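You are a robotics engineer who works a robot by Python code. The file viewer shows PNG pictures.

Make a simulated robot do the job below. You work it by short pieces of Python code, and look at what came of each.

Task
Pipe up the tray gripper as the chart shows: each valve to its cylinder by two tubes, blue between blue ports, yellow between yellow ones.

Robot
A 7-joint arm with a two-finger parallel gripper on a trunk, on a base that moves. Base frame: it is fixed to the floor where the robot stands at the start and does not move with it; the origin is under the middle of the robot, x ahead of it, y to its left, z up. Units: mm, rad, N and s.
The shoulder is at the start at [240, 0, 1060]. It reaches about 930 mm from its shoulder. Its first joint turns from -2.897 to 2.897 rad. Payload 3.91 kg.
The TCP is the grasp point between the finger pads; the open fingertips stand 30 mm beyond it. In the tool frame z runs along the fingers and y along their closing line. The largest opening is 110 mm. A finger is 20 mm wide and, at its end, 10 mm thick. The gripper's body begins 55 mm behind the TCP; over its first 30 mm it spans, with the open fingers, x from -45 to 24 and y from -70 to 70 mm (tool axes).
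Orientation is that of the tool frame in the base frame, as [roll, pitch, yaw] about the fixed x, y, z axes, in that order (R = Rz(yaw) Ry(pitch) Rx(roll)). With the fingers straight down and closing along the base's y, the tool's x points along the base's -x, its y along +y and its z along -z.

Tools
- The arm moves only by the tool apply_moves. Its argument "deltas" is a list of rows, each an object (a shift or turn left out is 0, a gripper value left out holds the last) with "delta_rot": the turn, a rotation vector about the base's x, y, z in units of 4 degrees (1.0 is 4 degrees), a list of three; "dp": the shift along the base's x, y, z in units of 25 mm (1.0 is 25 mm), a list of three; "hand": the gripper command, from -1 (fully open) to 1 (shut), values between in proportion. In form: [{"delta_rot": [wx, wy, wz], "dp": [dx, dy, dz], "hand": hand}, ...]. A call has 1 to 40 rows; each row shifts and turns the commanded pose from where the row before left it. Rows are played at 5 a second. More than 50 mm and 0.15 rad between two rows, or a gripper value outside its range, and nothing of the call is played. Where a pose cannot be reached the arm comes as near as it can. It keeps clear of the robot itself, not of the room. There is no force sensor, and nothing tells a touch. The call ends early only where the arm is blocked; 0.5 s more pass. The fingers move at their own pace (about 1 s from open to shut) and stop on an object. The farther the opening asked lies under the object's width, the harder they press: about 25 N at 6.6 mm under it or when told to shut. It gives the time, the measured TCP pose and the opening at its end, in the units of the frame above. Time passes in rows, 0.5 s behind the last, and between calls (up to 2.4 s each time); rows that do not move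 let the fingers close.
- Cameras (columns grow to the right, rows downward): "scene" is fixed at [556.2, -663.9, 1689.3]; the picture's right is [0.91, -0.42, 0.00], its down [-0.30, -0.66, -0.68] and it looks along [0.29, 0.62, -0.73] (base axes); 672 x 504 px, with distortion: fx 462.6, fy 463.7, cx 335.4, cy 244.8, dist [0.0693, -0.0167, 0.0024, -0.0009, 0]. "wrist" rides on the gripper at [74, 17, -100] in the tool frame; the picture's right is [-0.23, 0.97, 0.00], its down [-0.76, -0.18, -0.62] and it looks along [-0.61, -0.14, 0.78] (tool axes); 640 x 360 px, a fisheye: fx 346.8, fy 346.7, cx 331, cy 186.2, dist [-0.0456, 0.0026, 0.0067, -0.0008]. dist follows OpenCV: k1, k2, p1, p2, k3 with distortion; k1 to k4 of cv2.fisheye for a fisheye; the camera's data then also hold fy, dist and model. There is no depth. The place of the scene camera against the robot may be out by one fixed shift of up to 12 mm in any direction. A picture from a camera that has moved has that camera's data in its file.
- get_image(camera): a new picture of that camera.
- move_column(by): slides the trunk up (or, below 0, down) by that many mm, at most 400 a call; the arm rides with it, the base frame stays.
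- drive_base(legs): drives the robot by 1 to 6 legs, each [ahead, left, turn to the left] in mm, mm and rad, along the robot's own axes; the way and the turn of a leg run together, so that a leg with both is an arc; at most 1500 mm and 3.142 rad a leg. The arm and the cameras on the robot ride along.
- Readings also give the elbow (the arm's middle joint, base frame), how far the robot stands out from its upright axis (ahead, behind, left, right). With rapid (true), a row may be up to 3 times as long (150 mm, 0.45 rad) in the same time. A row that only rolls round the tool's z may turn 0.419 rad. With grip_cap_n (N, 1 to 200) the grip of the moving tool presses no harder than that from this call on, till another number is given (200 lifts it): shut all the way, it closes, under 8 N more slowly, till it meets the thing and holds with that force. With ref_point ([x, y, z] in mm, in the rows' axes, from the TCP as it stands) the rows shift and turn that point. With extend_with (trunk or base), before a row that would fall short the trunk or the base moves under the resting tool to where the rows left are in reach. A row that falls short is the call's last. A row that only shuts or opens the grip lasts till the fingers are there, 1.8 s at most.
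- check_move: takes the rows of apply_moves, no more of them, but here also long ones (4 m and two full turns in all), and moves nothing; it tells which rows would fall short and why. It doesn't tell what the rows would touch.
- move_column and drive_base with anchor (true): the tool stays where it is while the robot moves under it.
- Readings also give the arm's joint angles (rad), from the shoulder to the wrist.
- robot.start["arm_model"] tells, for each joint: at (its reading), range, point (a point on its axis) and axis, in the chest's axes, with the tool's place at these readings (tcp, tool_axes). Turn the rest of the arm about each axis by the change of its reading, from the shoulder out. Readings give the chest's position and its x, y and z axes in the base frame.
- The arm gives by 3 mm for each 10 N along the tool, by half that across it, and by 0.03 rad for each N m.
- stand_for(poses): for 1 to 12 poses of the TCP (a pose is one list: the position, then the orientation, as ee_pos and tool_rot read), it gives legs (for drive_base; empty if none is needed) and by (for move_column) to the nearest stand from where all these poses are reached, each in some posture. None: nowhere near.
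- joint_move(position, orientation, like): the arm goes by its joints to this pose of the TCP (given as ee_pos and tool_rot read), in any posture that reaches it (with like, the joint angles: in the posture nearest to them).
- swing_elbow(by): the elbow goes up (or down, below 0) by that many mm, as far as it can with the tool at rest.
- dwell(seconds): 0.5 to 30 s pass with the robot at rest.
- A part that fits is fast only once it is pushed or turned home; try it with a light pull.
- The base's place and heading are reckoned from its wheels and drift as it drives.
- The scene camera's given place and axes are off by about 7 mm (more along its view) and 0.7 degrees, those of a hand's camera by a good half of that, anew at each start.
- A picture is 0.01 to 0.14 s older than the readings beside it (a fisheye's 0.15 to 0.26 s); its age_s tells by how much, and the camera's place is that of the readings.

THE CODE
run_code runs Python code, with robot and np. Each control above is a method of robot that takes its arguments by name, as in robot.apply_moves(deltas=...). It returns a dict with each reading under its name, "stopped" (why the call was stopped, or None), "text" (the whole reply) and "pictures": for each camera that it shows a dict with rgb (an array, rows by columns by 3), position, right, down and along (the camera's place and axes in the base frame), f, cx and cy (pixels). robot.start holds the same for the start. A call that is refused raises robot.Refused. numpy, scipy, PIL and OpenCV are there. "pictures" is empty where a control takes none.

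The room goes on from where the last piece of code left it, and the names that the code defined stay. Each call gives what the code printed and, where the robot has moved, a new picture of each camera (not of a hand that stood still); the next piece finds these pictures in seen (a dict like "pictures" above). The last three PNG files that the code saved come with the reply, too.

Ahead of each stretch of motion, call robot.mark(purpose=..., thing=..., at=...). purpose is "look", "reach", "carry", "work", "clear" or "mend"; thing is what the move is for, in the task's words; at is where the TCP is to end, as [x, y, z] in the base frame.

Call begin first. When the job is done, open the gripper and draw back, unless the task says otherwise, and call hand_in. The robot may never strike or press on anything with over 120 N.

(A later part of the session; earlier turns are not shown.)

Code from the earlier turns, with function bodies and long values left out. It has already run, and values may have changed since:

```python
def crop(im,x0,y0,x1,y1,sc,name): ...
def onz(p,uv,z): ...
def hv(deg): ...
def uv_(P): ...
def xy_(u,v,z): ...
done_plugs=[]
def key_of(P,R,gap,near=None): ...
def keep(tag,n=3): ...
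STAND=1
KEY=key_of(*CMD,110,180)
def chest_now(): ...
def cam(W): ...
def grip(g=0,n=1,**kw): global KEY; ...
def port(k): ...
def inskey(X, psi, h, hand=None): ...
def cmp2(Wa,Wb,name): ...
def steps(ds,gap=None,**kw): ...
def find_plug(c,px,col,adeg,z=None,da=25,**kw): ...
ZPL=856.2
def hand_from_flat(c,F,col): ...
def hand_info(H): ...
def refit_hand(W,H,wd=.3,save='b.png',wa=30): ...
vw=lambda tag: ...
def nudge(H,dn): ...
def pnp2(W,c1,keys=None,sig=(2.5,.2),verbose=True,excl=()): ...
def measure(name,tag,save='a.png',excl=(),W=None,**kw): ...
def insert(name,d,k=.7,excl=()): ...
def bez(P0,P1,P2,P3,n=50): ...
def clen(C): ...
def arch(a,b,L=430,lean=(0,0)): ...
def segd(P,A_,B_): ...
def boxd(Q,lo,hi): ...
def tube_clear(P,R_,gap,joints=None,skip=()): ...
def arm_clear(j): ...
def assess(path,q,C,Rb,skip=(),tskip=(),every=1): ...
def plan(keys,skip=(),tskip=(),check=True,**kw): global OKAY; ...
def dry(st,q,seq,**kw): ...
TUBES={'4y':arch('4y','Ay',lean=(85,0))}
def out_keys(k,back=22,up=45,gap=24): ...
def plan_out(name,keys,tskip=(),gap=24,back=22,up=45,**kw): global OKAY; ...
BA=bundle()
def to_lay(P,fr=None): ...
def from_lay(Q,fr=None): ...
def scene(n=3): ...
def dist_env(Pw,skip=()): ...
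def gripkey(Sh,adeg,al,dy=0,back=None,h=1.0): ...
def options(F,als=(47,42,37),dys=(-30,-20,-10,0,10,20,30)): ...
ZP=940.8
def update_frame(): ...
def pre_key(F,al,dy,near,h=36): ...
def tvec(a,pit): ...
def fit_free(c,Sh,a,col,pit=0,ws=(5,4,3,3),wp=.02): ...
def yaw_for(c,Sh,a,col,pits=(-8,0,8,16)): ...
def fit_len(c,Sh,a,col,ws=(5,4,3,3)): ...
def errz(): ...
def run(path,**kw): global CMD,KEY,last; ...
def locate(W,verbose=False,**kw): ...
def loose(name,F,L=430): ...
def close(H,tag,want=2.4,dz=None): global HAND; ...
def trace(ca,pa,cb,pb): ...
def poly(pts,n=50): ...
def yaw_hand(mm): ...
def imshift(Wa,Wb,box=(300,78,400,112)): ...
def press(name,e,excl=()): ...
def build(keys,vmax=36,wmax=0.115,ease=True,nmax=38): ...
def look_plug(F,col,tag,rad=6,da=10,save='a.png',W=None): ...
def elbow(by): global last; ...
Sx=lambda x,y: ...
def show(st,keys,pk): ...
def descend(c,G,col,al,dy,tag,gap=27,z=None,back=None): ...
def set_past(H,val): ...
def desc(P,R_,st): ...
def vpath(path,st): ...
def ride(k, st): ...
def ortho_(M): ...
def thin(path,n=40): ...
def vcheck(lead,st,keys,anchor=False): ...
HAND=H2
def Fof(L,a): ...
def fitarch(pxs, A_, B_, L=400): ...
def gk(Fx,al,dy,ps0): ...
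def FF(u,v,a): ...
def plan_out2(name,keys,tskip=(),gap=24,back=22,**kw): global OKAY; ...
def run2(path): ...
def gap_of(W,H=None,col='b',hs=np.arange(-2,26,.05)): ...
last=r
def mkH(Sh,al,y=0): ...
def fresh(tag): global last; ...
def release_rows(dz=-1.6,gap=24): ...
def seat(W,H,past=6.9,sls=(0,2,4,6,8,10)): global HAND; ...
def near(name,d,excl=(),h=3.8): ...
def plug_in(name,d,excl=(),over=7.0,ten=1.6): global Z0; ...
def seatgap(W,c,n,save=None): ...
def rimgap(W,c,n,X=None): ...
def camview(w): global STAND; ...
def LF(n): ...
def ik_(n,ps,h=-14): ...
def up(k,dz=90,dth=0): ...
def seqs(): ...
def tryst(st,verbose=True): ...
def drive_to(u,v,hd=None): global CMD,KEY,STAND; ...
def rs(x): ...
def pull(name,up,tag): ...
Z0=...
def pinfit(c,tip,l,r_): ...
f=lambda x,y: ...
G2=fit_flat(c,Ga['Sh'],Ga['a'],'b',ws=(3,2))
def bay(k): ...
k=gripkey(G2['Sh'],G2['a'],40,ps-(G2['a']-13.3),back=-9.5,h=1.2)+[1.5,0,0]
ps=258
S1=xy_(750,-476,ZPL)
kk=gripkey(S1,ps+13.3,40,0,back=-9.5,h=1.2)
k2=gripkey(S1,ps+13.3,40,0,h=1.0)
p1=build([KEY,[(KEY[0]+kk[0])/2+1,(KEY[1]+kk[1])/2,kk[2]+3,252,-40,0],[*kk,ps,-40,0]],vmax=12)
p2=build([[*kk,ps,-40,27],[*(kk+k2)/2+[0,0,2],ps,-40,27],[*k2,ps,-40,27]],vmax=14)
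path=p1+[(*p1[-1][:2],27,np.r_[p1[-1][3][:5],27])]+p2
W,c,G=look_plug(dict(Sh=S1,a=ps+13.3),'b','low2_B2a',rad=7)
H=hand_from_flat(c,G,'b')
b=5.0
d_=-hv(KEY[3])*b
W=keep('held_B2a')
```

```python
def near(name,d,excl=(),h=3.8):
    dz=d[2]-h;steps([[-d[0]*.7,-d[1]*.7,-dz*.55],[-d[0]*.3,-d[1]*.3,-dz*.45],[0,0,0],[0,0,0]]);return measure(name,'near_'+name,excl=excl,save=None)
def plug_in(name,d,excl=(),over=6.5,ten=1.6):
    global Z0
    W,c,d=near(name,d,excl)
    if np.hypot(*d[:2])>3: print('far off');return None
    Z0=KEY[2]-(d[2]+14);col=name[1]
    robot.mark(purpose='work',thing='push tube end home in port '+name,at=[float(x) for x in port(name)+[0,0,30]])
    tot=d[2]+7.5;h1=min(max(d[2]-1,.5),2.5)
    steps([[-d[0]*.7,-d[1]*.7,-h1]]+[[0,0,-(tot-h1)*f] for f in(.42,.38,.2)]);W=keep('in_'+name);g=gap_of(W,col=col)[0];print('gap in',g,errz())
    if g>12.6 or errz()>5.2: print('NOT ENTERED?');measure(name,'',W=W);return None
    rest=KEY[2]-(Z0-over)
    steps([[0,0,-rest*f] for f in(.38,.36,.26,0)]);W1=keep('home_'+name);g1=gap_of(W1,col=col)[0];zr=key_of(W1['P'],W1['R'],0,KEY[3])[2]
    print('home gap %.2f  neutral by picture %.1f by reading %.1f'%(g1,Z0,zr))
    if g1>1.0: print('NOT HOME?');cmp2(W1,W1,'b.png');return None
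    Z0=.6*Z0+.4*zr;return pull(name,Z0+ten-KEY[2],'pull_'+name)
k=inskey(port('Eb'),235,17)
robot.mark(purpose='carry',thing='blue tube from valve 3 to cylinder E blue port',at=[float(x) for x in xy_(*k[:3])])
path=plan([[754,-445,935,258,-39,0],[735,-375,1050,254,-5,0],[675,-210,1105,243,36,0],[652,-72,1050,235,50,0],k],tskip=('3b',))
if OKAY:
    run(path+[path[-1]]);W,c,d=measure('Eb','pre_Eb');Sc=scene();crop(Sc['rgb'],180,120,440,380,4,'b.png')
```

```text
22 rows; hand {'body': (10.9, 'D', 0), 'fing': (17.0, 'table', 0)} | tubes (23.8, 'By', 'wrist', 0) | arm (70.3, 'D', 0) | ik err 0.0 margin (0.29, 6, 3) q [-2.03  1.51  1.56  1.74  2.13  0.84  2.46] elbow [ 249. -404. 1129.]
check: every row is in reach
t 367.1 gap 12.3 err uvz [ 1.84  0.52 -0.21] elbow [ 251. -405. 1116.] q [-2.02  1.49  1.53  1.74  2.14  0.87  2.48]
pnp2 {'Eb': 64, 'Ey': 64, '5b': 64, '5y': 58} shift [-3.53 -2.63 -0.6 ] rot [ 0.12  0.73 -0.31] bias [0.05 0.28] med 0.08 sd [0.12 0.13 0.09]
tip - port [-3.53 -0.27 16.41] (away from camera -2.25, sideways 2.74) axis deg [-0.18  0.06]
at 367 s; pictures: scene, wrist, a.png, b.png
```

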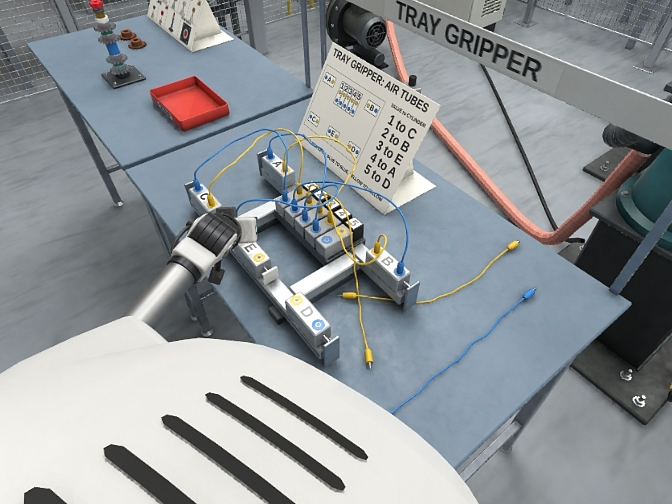

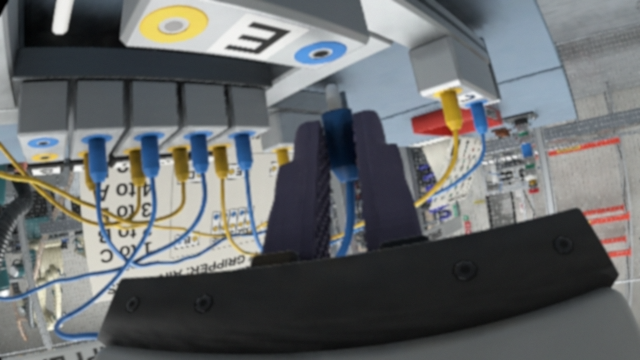

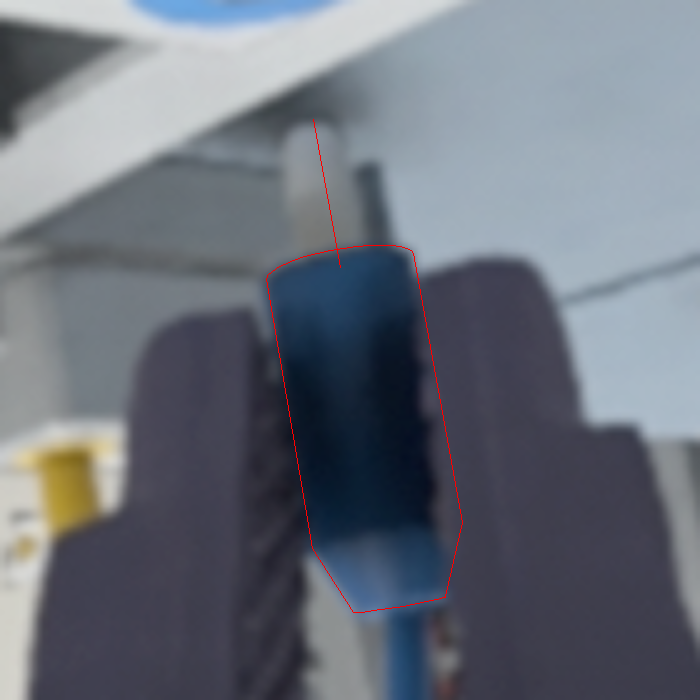

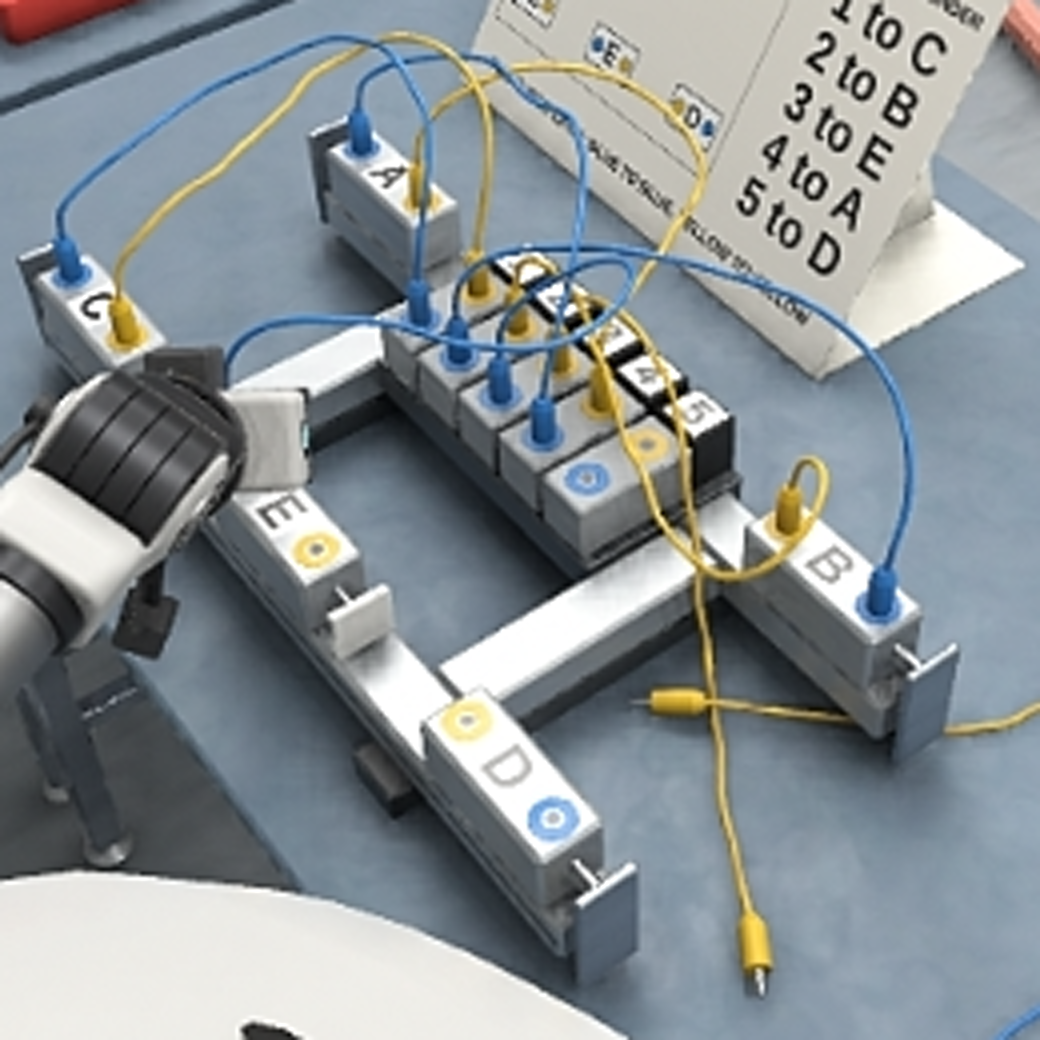

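```python
update_frame();W,c,d=measure('Eb','pre_Eb',W=W,save=None)
r=plug_in('Eb',d)
```

```text
frame [-5.19 12.34  0.3 ] 4
pnp2 {'Eb': 64, 'Ey': 64, '5b': 64, '5y': 58} shift [ 0.02 -1.72 -0.58] rot [ 0.03  0.17 -0.29] bias [0.05 0.28] med 0.08 sd [0.11 0.12 0.09]
tip - port [-3.54 -0.23 16.41] (away from camera -2.22, sideways 2.76) axis deg [-0.18  0.06]
t 368.0 gap 12.3 err uvz [0.68 0.75 1.  ] elbow [ 254. -401. 1112.] q [-2.02  1.47  1.55  1.73  2.16  0.86  2.47]
pnp2 {'Eb': 62, 'Ey': 64, '5b': 64, '5y': 59} shift [-0.6  -0.2  -1.08] rot [-0.06  0.18 -0.12] bias [0.06 0.29] med 0.08 sd [0.12 0.11 0.09]
tip - port [-0.64  0.91  4.22] (away from camera 0.38, sideways 1.04) axis deg [-0.23  0.05]
t 369.2 gap 12.3 err uvz [0.88 0.21 0.32] elbow [ 254. -406. 1106.] q [-2.02  1.45  1.57  1.74  2.2   0.84  2.45]
gap in 7.050000000000008 0.31795851929848595
t 370.1 gap 12.3 err uvz [-0.09  0.02  7.82] elbow [ 254. -406. 1095.] q [-2.02  1.42  1.57  1.74  2.24  0.84  2.46]
home gap 0.55  neutral by picture 956.5 by reading 958.1
t 371.2 gap 12.3 err uvz [ 0.22  0.47 -0.54] elbow [ 254. -408. 1101.] q [-2.02  1.43  1.57  1.73  2.22  0.85  2.46]
HOLDS gap -0.15 rise -0.70 tension 1.6 read err -0.5 dtheta 0.01
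at 371 s; pictures: scene, wrist, b.png
```

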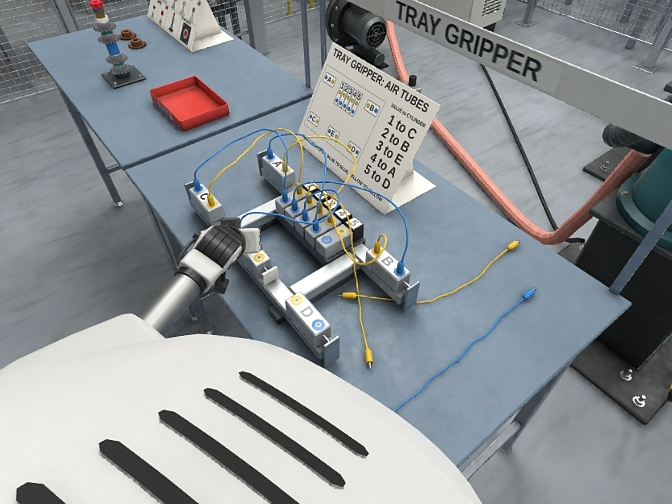

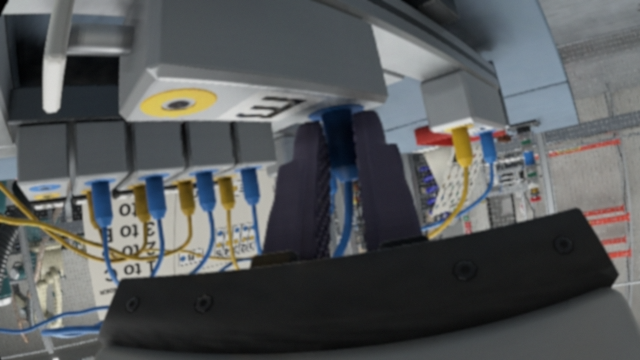

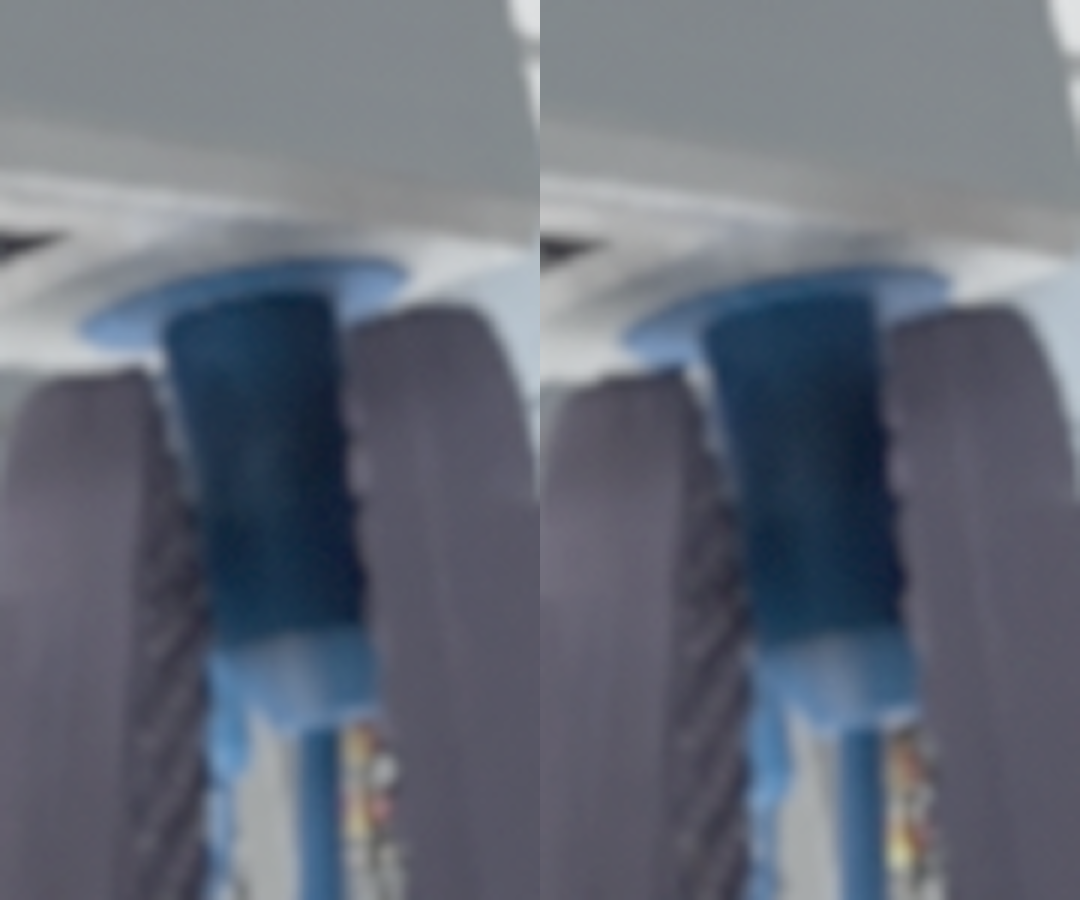

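```python
done_plugs.append('Eb');update_frame();Sc=scene(7)
F=find_plug(Sc,(368.5,356),'y',238);Fw=find_plug(cam(vw('held_B2a')),(427,192),'y',238);
cw=camview(vw('pre_Eb'))[0];S2=Sc
crop(Sc['rgb'],225,170,400,300,6,'a.png');crop(vw('pre_Eb')['rgb'],0,120,280,350,4,'b.png')
options(Fw,als=(42,38,34),dys=(-6,-3,0,3,6,9))
```

```text
frame [-4.85 12.29  0.24] 5
plug shoulder [ 725.32 -436.03  856.2 ] a 236.8 rms 0.18 27
plug shoulder [ 721.19 -438.84  856.2 ] a 238.2 rms 0.21 95
42 -6:body/B 6 T-17 | -3:body/D 6 T-12 | 0:body/D 2 T-6 | 3:body/D -1 T-0 | 6:body/D -4 T5 | 9:body/D -5 T12
38 -6:body/D 6 T-5 | -3:body/D 3 T-2 | 0:body/D -0 T3 | 3:body/D -3 T8 | 6:body/D -4 T13 | 9:body/D -7 T17
34 -6:body/D 3 T7 | -3:body/D -0 T10 | 0:body/D -2 T14 | 3:body/D -3 T16 | 6:body/D -6 T16 | 9:body/D -6 T17
at 371 s; pictures: a.png, b.png
```

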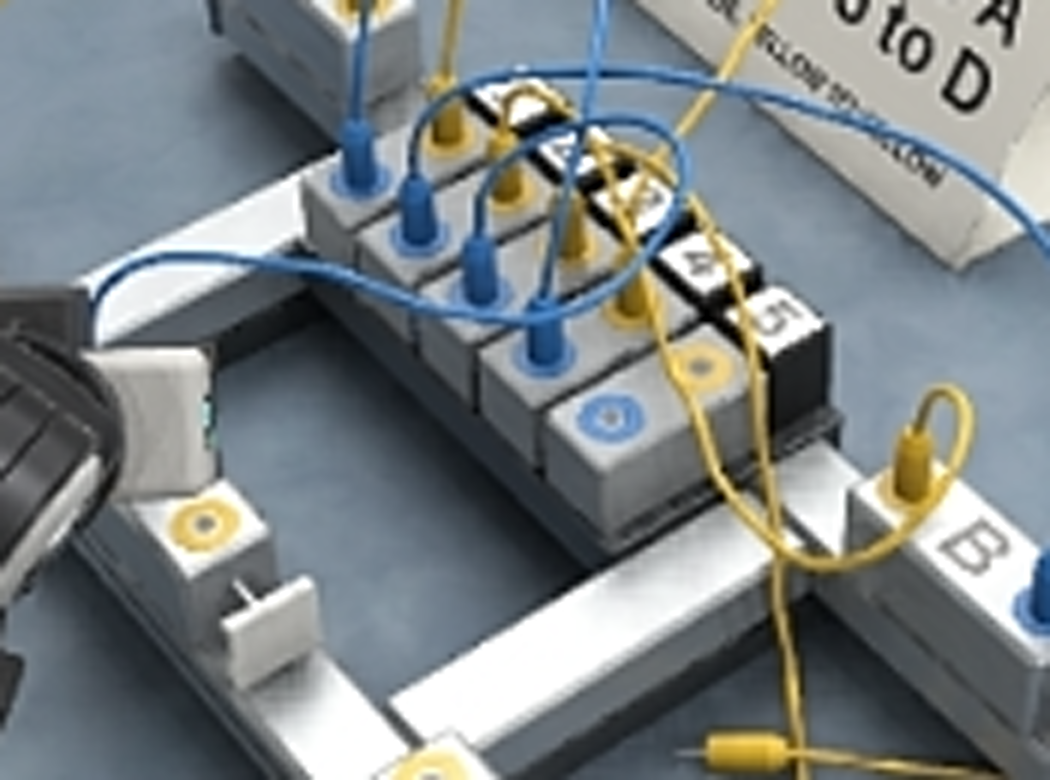

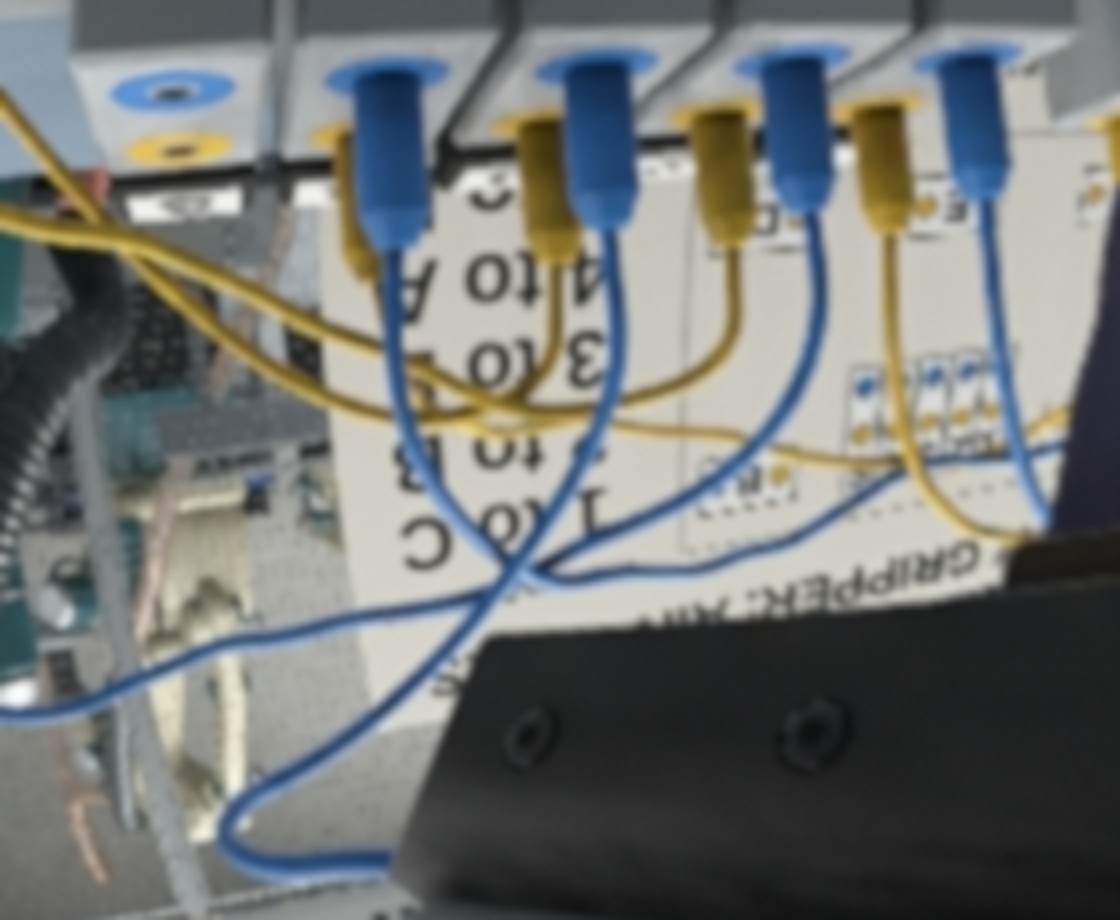

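```python
w=vw('pre_B2a');off=uv_(onz(cam(w),w['obs']['Db'],ZP)-port('Db'));print('local offset',off)
ps=[(225+x/6,170+y/6) for x,y in [(480,200),(520,150),(580,122),(640,122),(682,150),(682,200),(640,270),(560,315),(450,310),(330,277),(200,255),(120,270)]]
pw=[(x/4,120+y/4) for x,y in [(612,230),(618,350),(595,450),(540,545),(470,630),(380,715),(280,780),(228,820),(240,860),(310,870),(390,866)]]
trace(Sc,ps,cw,pw)
ps=[(225+x/6,170+y/6) for x,y in [(505,120),(540,97),(600,150),(640,240),(665,330),(700,430),(740,510),(800,562),(870,550)]]
pw=[(x/4,120+y/4) for x,y in [(733,250),(735,320),(690,380),(600,412),(500,403),(400,357),(300,320),(200,270),(110,238),(0,218)]]
print('By');trace(Sc,ps,cw,pw)
ps=[(225+x/6,170+y/6) for x,y in [(580,165),(600,143),(650,158),(700,215),(735,290),(760,380),(768,470)]]
pw=[(x/4,120+y/4) for x,y in [(555,270),(550,350),(515,400),(430,420),(330,398),(230,340),(130,250),(60,170),(0,100)]]
print('3y');trace(Sc,ps,cw,pw)
```

```text
local offset [-1.95  0.04  0.  ]
[305. 203.] [[820.0, -110.0, 985.0], [789.0, -158.0, 1036.0], [774.0, -183.0, 1062.0]]
[312. 195.] [[843.0, -104.0, 993.0], [819.0, -140.0, 1031.0]]
[322. 190.] [[881.0, -91.0, 978.0], [837.0, -153.0, 1043.0], [816.0, -183.0, 1074.0]]
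[332. 190.] [[844.0, -179.0, 1057.0], [831.0, -196.0, 1075.0]]
[339. 195.] []
[339. 203.] []
[332. 215.] []
[318. 222.] []
[300. 222.] []
[280. 216.] []
[258. 212.] []
[245. 215.] []
By
[309. 190.] [[862.0, -66.0, 973.0], [844.0, -93.0, 1000.0]]
[315. 186.] [[863.0, -91.0, 1001.0]]
[325. 195.] [[864.0, -127.0, 998.0]]
[332. 210.] [[857.0, -161.0, 981.0]]
[336. 225.] [[844.0, -193.0, 966.0]]
[342. 242.] []
[348. 255.] []
[358. 264.] []
[370. 262.] []
3y
[322. 198.] [[867.0, -110.0, 977.0], [853.0, -130.0, 999.0]]
[325. 194.] [[878.0, -108.0, 981.0], [867.0, -124.0, 998.0]]
[333. 196.] [[876.0, -143.0, 999.0]]
[342. 206.] [[879.0, -170.0, 988.0]]
[348. 218.] [[876.0, -195.0, 969.0]]
[352. 233.] [[868.0, -219.0, 945.0]]
[353. 248.] []
at 371 s; pictures: none, as the robot has not moved
```

```python
TUBES['3b']=poly([(811,-99,971),(819,-130,1028),(835,-185,1068),(800,-225,1078),(740,-185,1070),(690,-112,1045),(666,-68,1005),(663,-63,971)])
F=Fw;GP=(40,-5);k=pre_key(F,*GP,235,h=44);print(np.round(k,1))
path=plan_out('Eb',[[660,-290,1075,235,5,30],[722,-420,985,233,-36,30],k[:5]+[30]])
robot.mark(purpose='reach',thing='free end of the yellow tube from valve 3',at=[float(x) for x in F['Sh']])
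if OKAY:
    run(path+[path[-1]]);W,c,G=look_plug(F,'y','pre_Y3a',rad=7);locate(W);print({n:(uv_(onz(c,p,ZP))-uv_(port(n))).round(1) for n,p in W['obs'].items()})
```

```text
[ 731.6 -422.3  907.3  233.2  -40.    32. ]
19 rows; hand {'body': (28.4, 'B', 18), 'conn': (34.7, 'pBb', 18), 'fing': (12.4, 'E', 0)} | tubes (11.1, '3b', 'fing', 0) | arm (73.2, 'pBy', 18) | ik err 0.0 margin (0.15, 6, 15) q [-1.4   1.6   1.78  1.55  0.99  1.81  2.24] elbow [ 468. -354. 1155.]
check: every row is in reach
t 376.5 gap 29.2 err uvz [-0.45  1.08 -0.61] elbow [ 476. -355. 1174.] q [-1.37  1.67  1.86  1.54  0.93  1.75  2.29]
plug shoulder [ 722.23 -438.29  853.09] a 237.1 rms 0.08 z by length 851.9 by size 853.8 94
hand key [ 731.91 -423.9   906.24  233.1   -40.17   30.  ] cmd [ 731.63 -422.25  907.26  233.2   -40.     30.  ]
{'Db': array([ 1.5, -2.4,  0. ])}
at 377 s; pictures: scene, wrist, a.png
```

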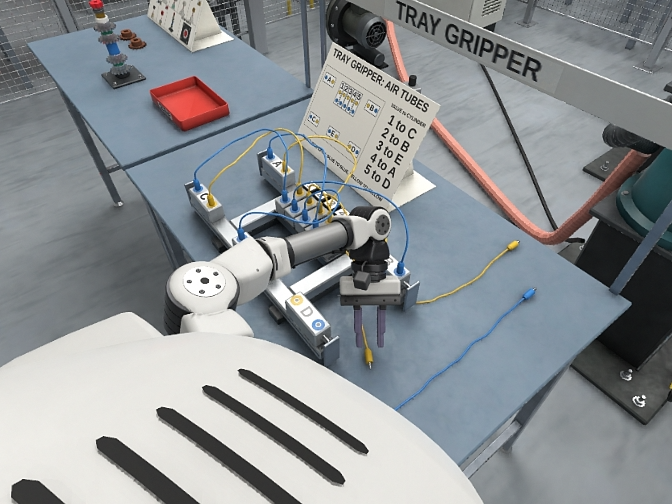

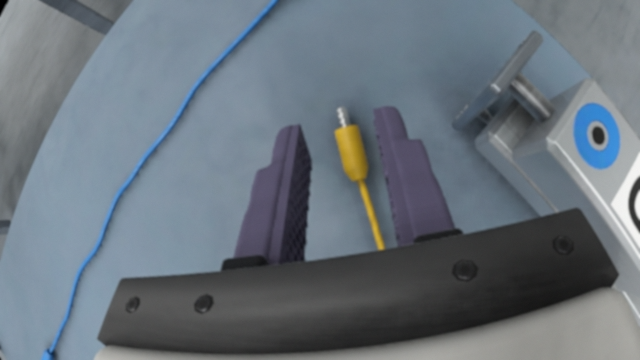

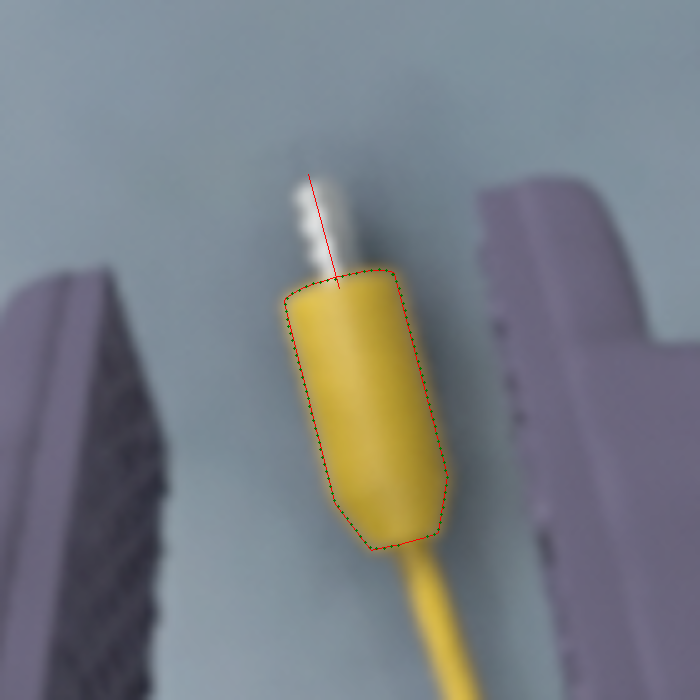

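```python
fr0=BA['fr'][STAND].copy();BA['fr'][STAND][:2]+=[1,-2]
best_=None
for dy in (-9,-7,-5,-3):
    k=gripkey(np.r_[G['Sh'][:2],ZPL],G['a'],40,dy);b=bay([*k,G['a']-13.3+dy,-40]);print(dy,b)
    if best_ is None or min(b)>best_[0]: best_=(min(b),dy)
W,c,G,H=descend(c,G,'y',40,best_[1],'low_Y3a',gap=25,z=ZPL-.3,back=18.2);BA['fr'][STAND]=fr0
```

```text
-9 (np.float64(12.8), np.float64(6.5))
-7 (np.float64(10.4), np.float64(7.3))
-5 (np.float64(8.1), np.float64(8.3))
-3 (np.float64(5.8), np.float64(9.5))
5 rows; hand {'body': (8.2, 'B', 4), 'conn': (19.4, 'B', 3), 'flange': (29.3, 'B', 4), 'wrist': (22.1, 'pBy', 4), 'fing': (0.9, 'table', 4)} | tubes (-12.5, 'By', 'wrist', 4) | arm (36.7, 'pBy', 4) | ik err 0.0 margin (0.26, 6, 0) q [-1.36  1.59  1.89  1.52  1.01  1.73  2.31] elbow [ 479. -356. 1147.]
t 378.0 gap 25.3 err uvz [ 0.45  0.07 -1.42] elbow [ 483. -354. 1154.] q [-1.35  1.61  1.91  1.51  0.99  1.71  2.32]
plug shoulder [ 722.92 -437.    858.74] a 237.4 rms 0.07 z by length 857.7 by size 859.3 121
hand key [ 730.46 -423.67  862.95  232.02  -40.23   25.  ] cmd [ 730.57 -423.86  863.16  232.05  -40.     25.  ]
Sh [ 8.9  -0.   35.04] alpha 40.23 | far corner: 17.7 behind, 8.4 past axis | near corner 2.4 behind
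at 378 s; pictures: scene, wrist, a.png
```

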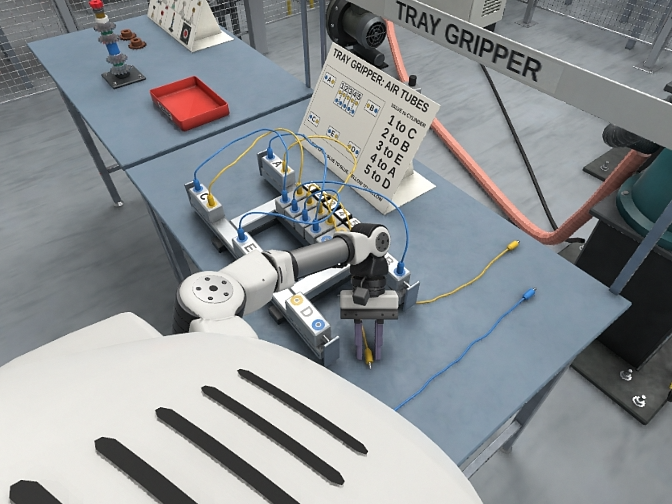

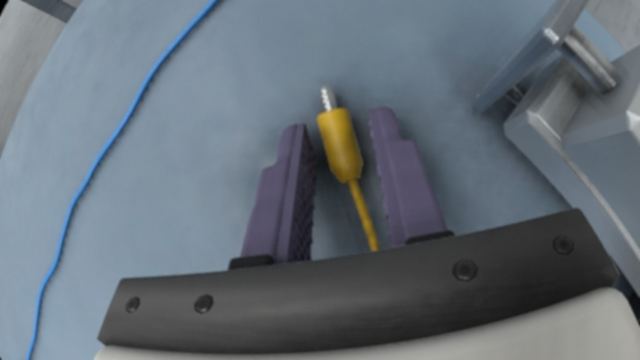

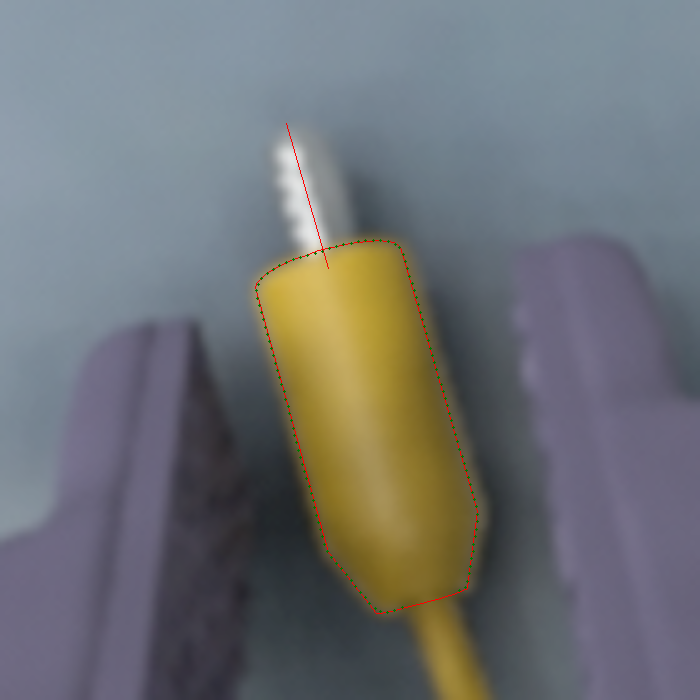

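```python
grip(0);W=keep('held_Y3a');seat(W,H,sls=(0,1.5),past=7.0)
k=inskey(port('Ey'),242,17)
robot.mark(purpose='carry',thing='yellow tube from valve 3 to cylinder E yellow port',at=[float(x) for x in xy_(*k[:3])])
path=plan([[731,-420,935,232,-39,0],[712,-385,1030,234,-8,0]],tskip=('3y',))
if OKAY: run(path);Sc=scene();crop(Sc['rgb'],220,150,460,390,4,'a.png')
```

```text
t 378.8 stopped None gap 12.5 q [-1.353, 1.604, 1.909, 1.511, 0.991, 1.712, 2.323] elbow [ 483.57 -355.99 1152.  ] chest z 1150.5
slide -0.17 lateral -0.14 toward camera 0.49 yaw 0.0 tilt 0.0 rms 0.08 n 96
slide -1.51 lateral -0.24 toward camera -0.15 yaw 0.2 tilt 0.0 rms 0.08 n 100
slide 0.05 lateral -0.04 toward camera -0.20 yaw 0.1 tilt 0.0 rms 0.08 n 97
Sh [ 8.26 -0.16 36.28] alpha 40.23 | far corner: 18.0 behind, 7.0 past axis | near corner 2.7 behind
[0.76 0.   0.65]
9 rows; hand {'body': (14.4, 'B', 0), 'conn': (22.5, 'B', 0), 'wrist': (31.4, 'pBy', 0), 'fing': (16.6, 'table', 0)} | tubes (-0.6, 'By', 'wrist', 0) | arm (49.0, 'pBy', 0) | ik err 0.0 margin (0.21, 6, 2) q [-1.69  1.88  1.51  1.91  1.15  1.6   2.15] elbow [ 369. -377. 1261.]
check: every row is in reach
t 381.1 gap 12.5 err uvz [ 1.55 -0.62 -0.59] elbow [ 368. -378. 1268.] q [-1.69  1.91  1.52  1.91  1.12  1.58  2.16]
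at 382 s; pictures: scene, wrist, b.png, a.png
```

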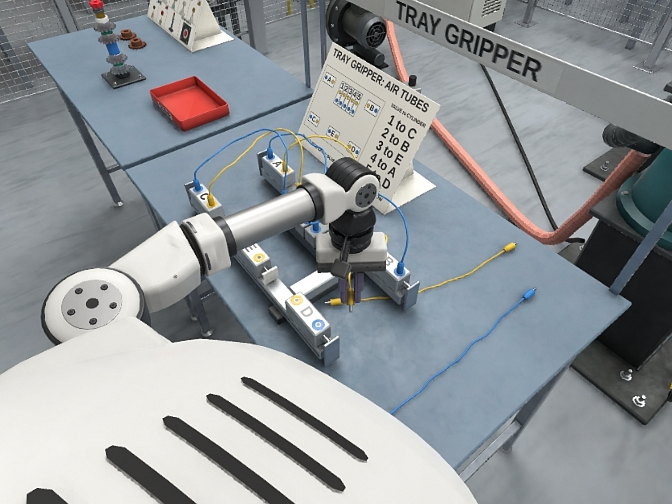

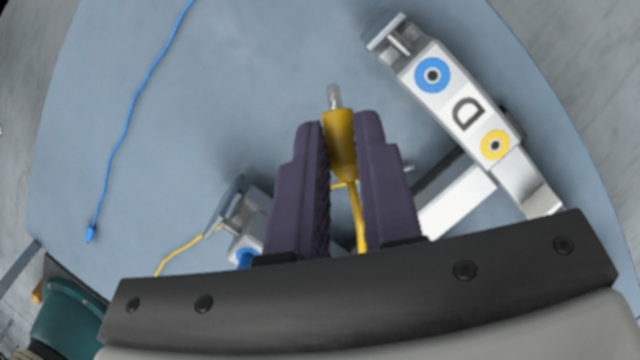

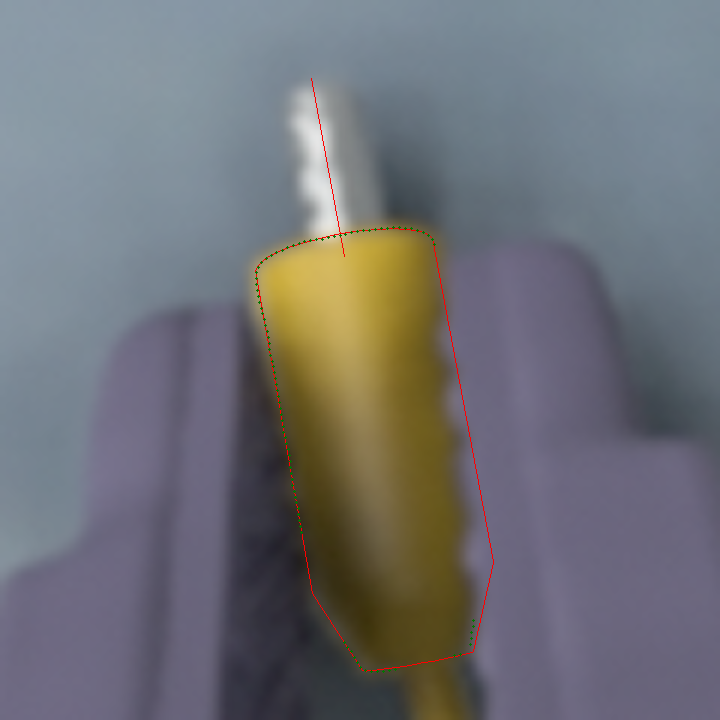

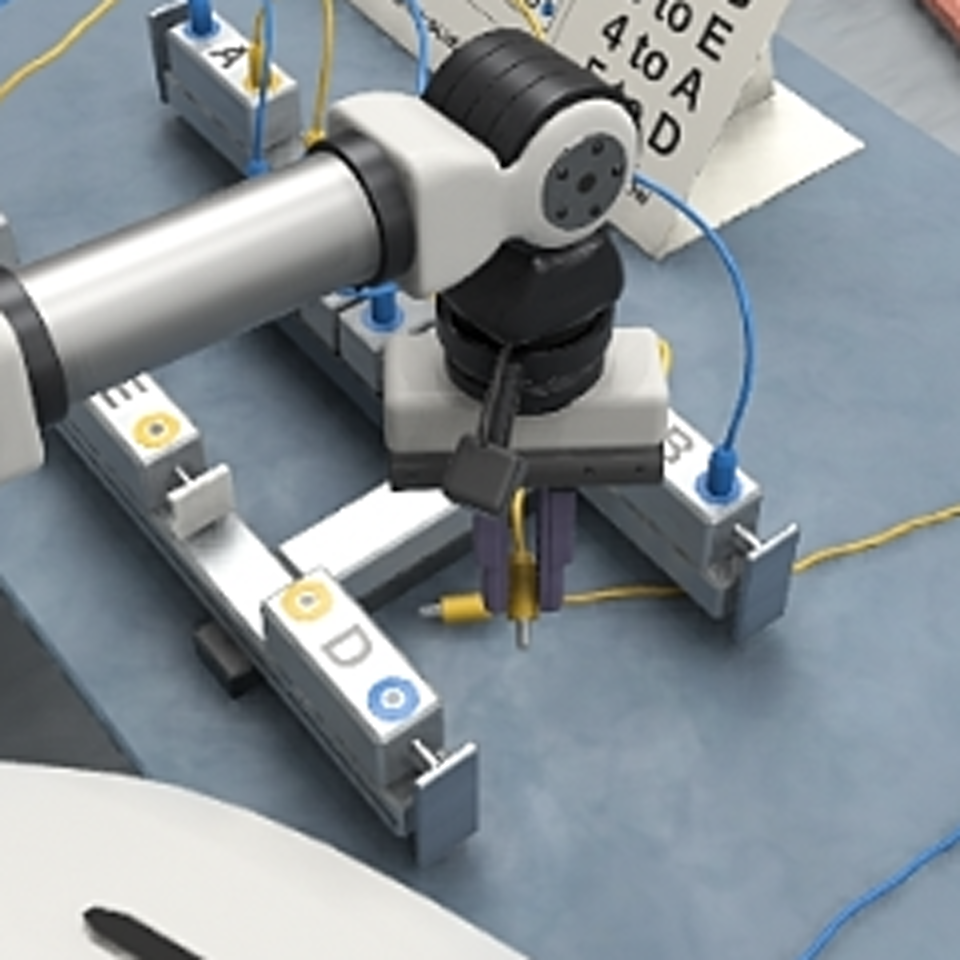

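```python
path=plan([[665,-275,1065,239,32,0],[655,-150,1035,242,49,0],k],tskip=('3y',))
if OKAY:
    run(path+[path[-1]]);W,c,d=measure('Ey','pre_Ey');Sc=scene();crop(Sc['rgb'],210,150,450,370,4.5,'b.png')
```

```text
13 rows; hand {'fing': (32.3, 'E', 12)} | tubes (34.0, '3b', 'fing', 10) | arm (152.7, 'D', 12) | ik err 0.0 margin (0.26, 2, 0) q [-2.07  1.57  1.6   2.01  2.32  1.02  2.07] elbow [ 238. -412. 1144.]
check: every row is in reach
t 385.2 gap 12.4 err uvz [-1.67  0.36 -0.93] elbow [ 251. -419. 1048.] q [-2.05  1.28  1.41  2.01  2.4   1.22  2.3 ]
pnp2 {'Ey': 64, '5b': 64, '5y': 57} shift [ 0.16 -0.33  1.37] rot [ 0.01  0.21 -0.13] bias [0.13 0.1 ] med 0.09 sd [0.45 0.51 0.54]
tip - port [-1.77 -0.47 18.62] (away from camera -1.25, sideways 1.34) axis deg [-0.13  0.03]
at 385 s; pictures: scene, wrist, a.png, b.png
```

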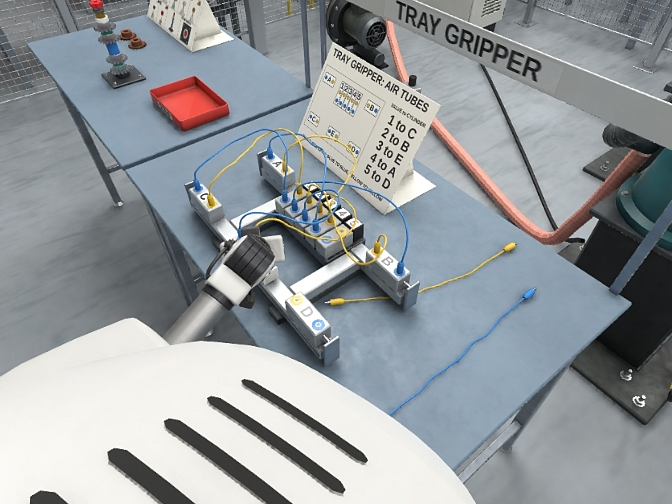

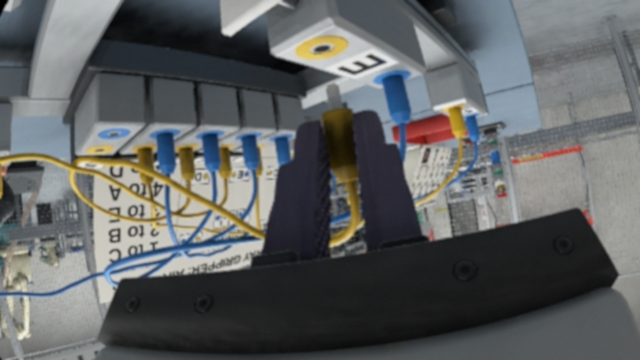

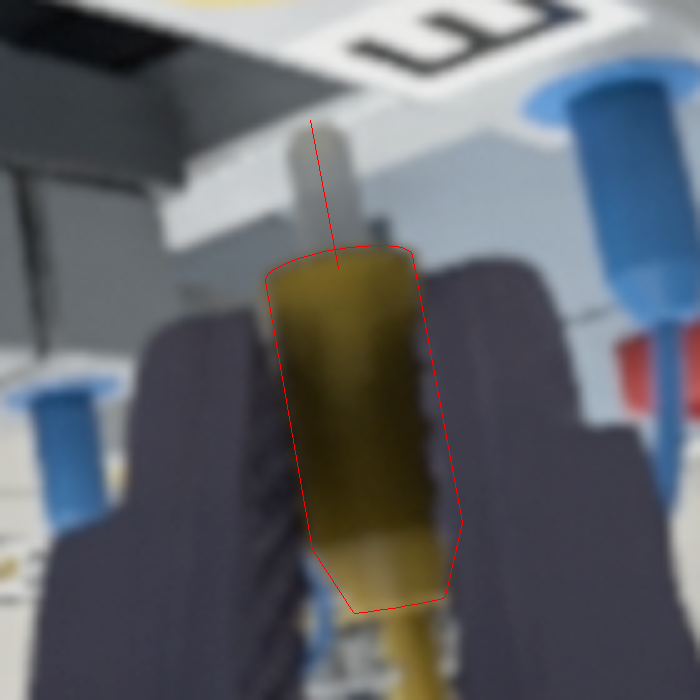

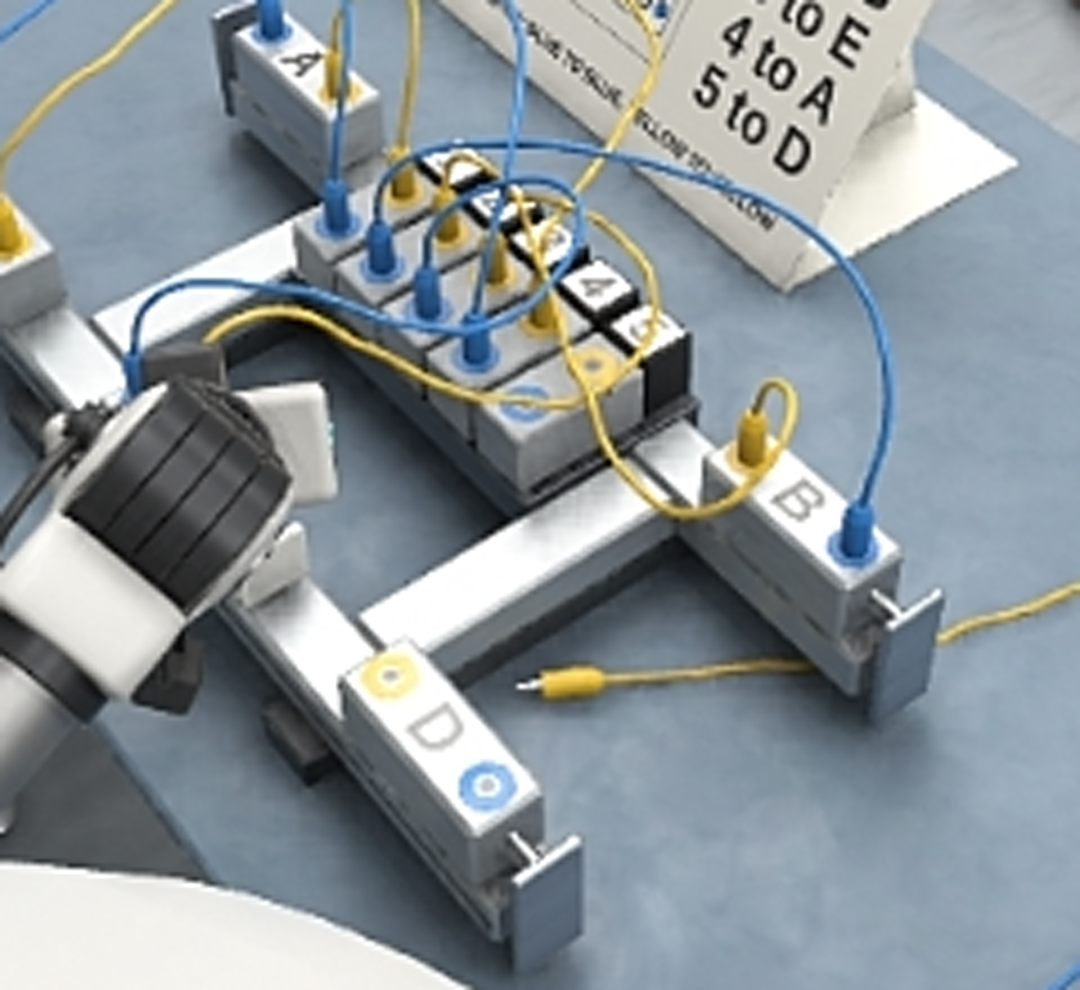

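```python
yaw_hand(.4);W,c,d=measure('Ey','pre_Ey',W=W,save=None);ScE=Sc
r=plug_in('Ey',d)
```

```text
pnp2 {'Ey': 64, '5b': 64, '5y': 57} shift [ 0.16 -0.33  1.37] rot [ 0.01  0.21 -0.13] bias [0.13 0.1 ] med 0.09 sd [0.45 0.51 0.54]
tip - port [-2.12 -0.29 18.62] (away from camera -1.25, sideways 1.74) axis deg [-0.78  0.37]
t 386.1 gap 12.4 err uvz [ 0.56  0.69 -0.01] elbow [ 251. -420. 1044.] q [-2.05  1.26  1.44  2.01  2.43  1.21  2.29]
pnp2 {'Ey': 60, '5b': 58, '5y': 45} shift [-0.85 -1.21 -1.56] rot [ 0.05  0.09 -0.18] bias [0.19 0.13] med 0.07 sd [0.43 0.47 0.52]
tip - port [ 0.95 -0.68  2.01] (away from camera -0.15, sideways -1.16) axis deg [-0.72  0.29]
t 387.4 gap 12.4 err uvz [-1.56  0.15  2.1 ] elbow [ 249. -424. 1036.] q [-2.06  1.25  1.46  2.01  2.45  1.2   2.29]
gap in 8.80000000000001 2.0989539460598508
t 388.2 gap 12.4 err uvz [-1.25 -1.15  7.7 ] elbow [ 255. -426. 1017.] q [-2.06  1.2   1.45  2.01  2.5   1.2   2.31]
home gap 0.15  neutral by picture 956.5 by reading 958.0
t 389.3 gap 12.4 err uvz [-0.76 -0.35 -2.  ] elbow [ 253. -425. 1025.] q [-2.05  1.22  1.44  2.    2.47  1.22  2.31]
HOLDS gap 0.25 rise 0.10 tension 1.6 read err -2.1 dtheta -0.38
at 389 s; pictures: scene, wrist, b.png
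```

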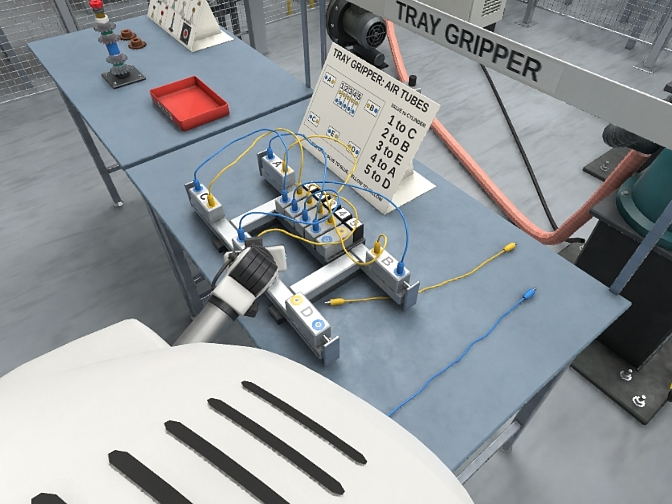

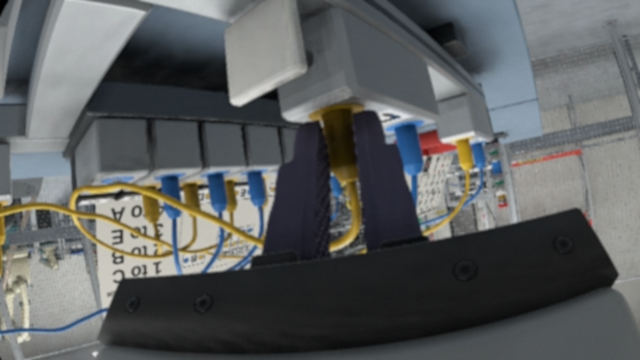

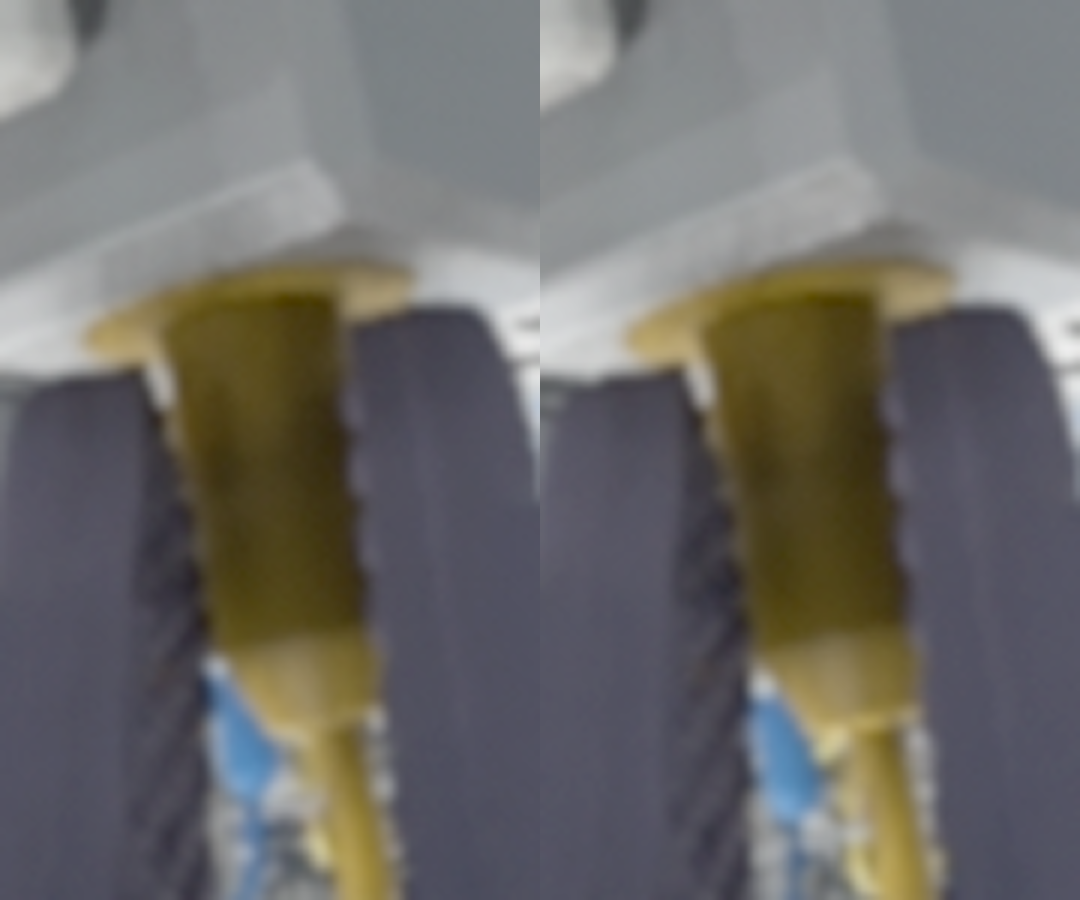

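```python
done_plugs.append('Ey');update_frame();Sc=scene(9);W=keep('eyhold',5);W['tag']='hold_Ey';cw,_=camview(W)
crop(Sc['rgb'],240,175,400,285,6.6,'a.png');crop(W['rgb'],0,150,280,345,4,'b.png')
```

```text
frame [-4.85 12.29  0.25] 5
at 389 s; pictures: a.png, b.png
```

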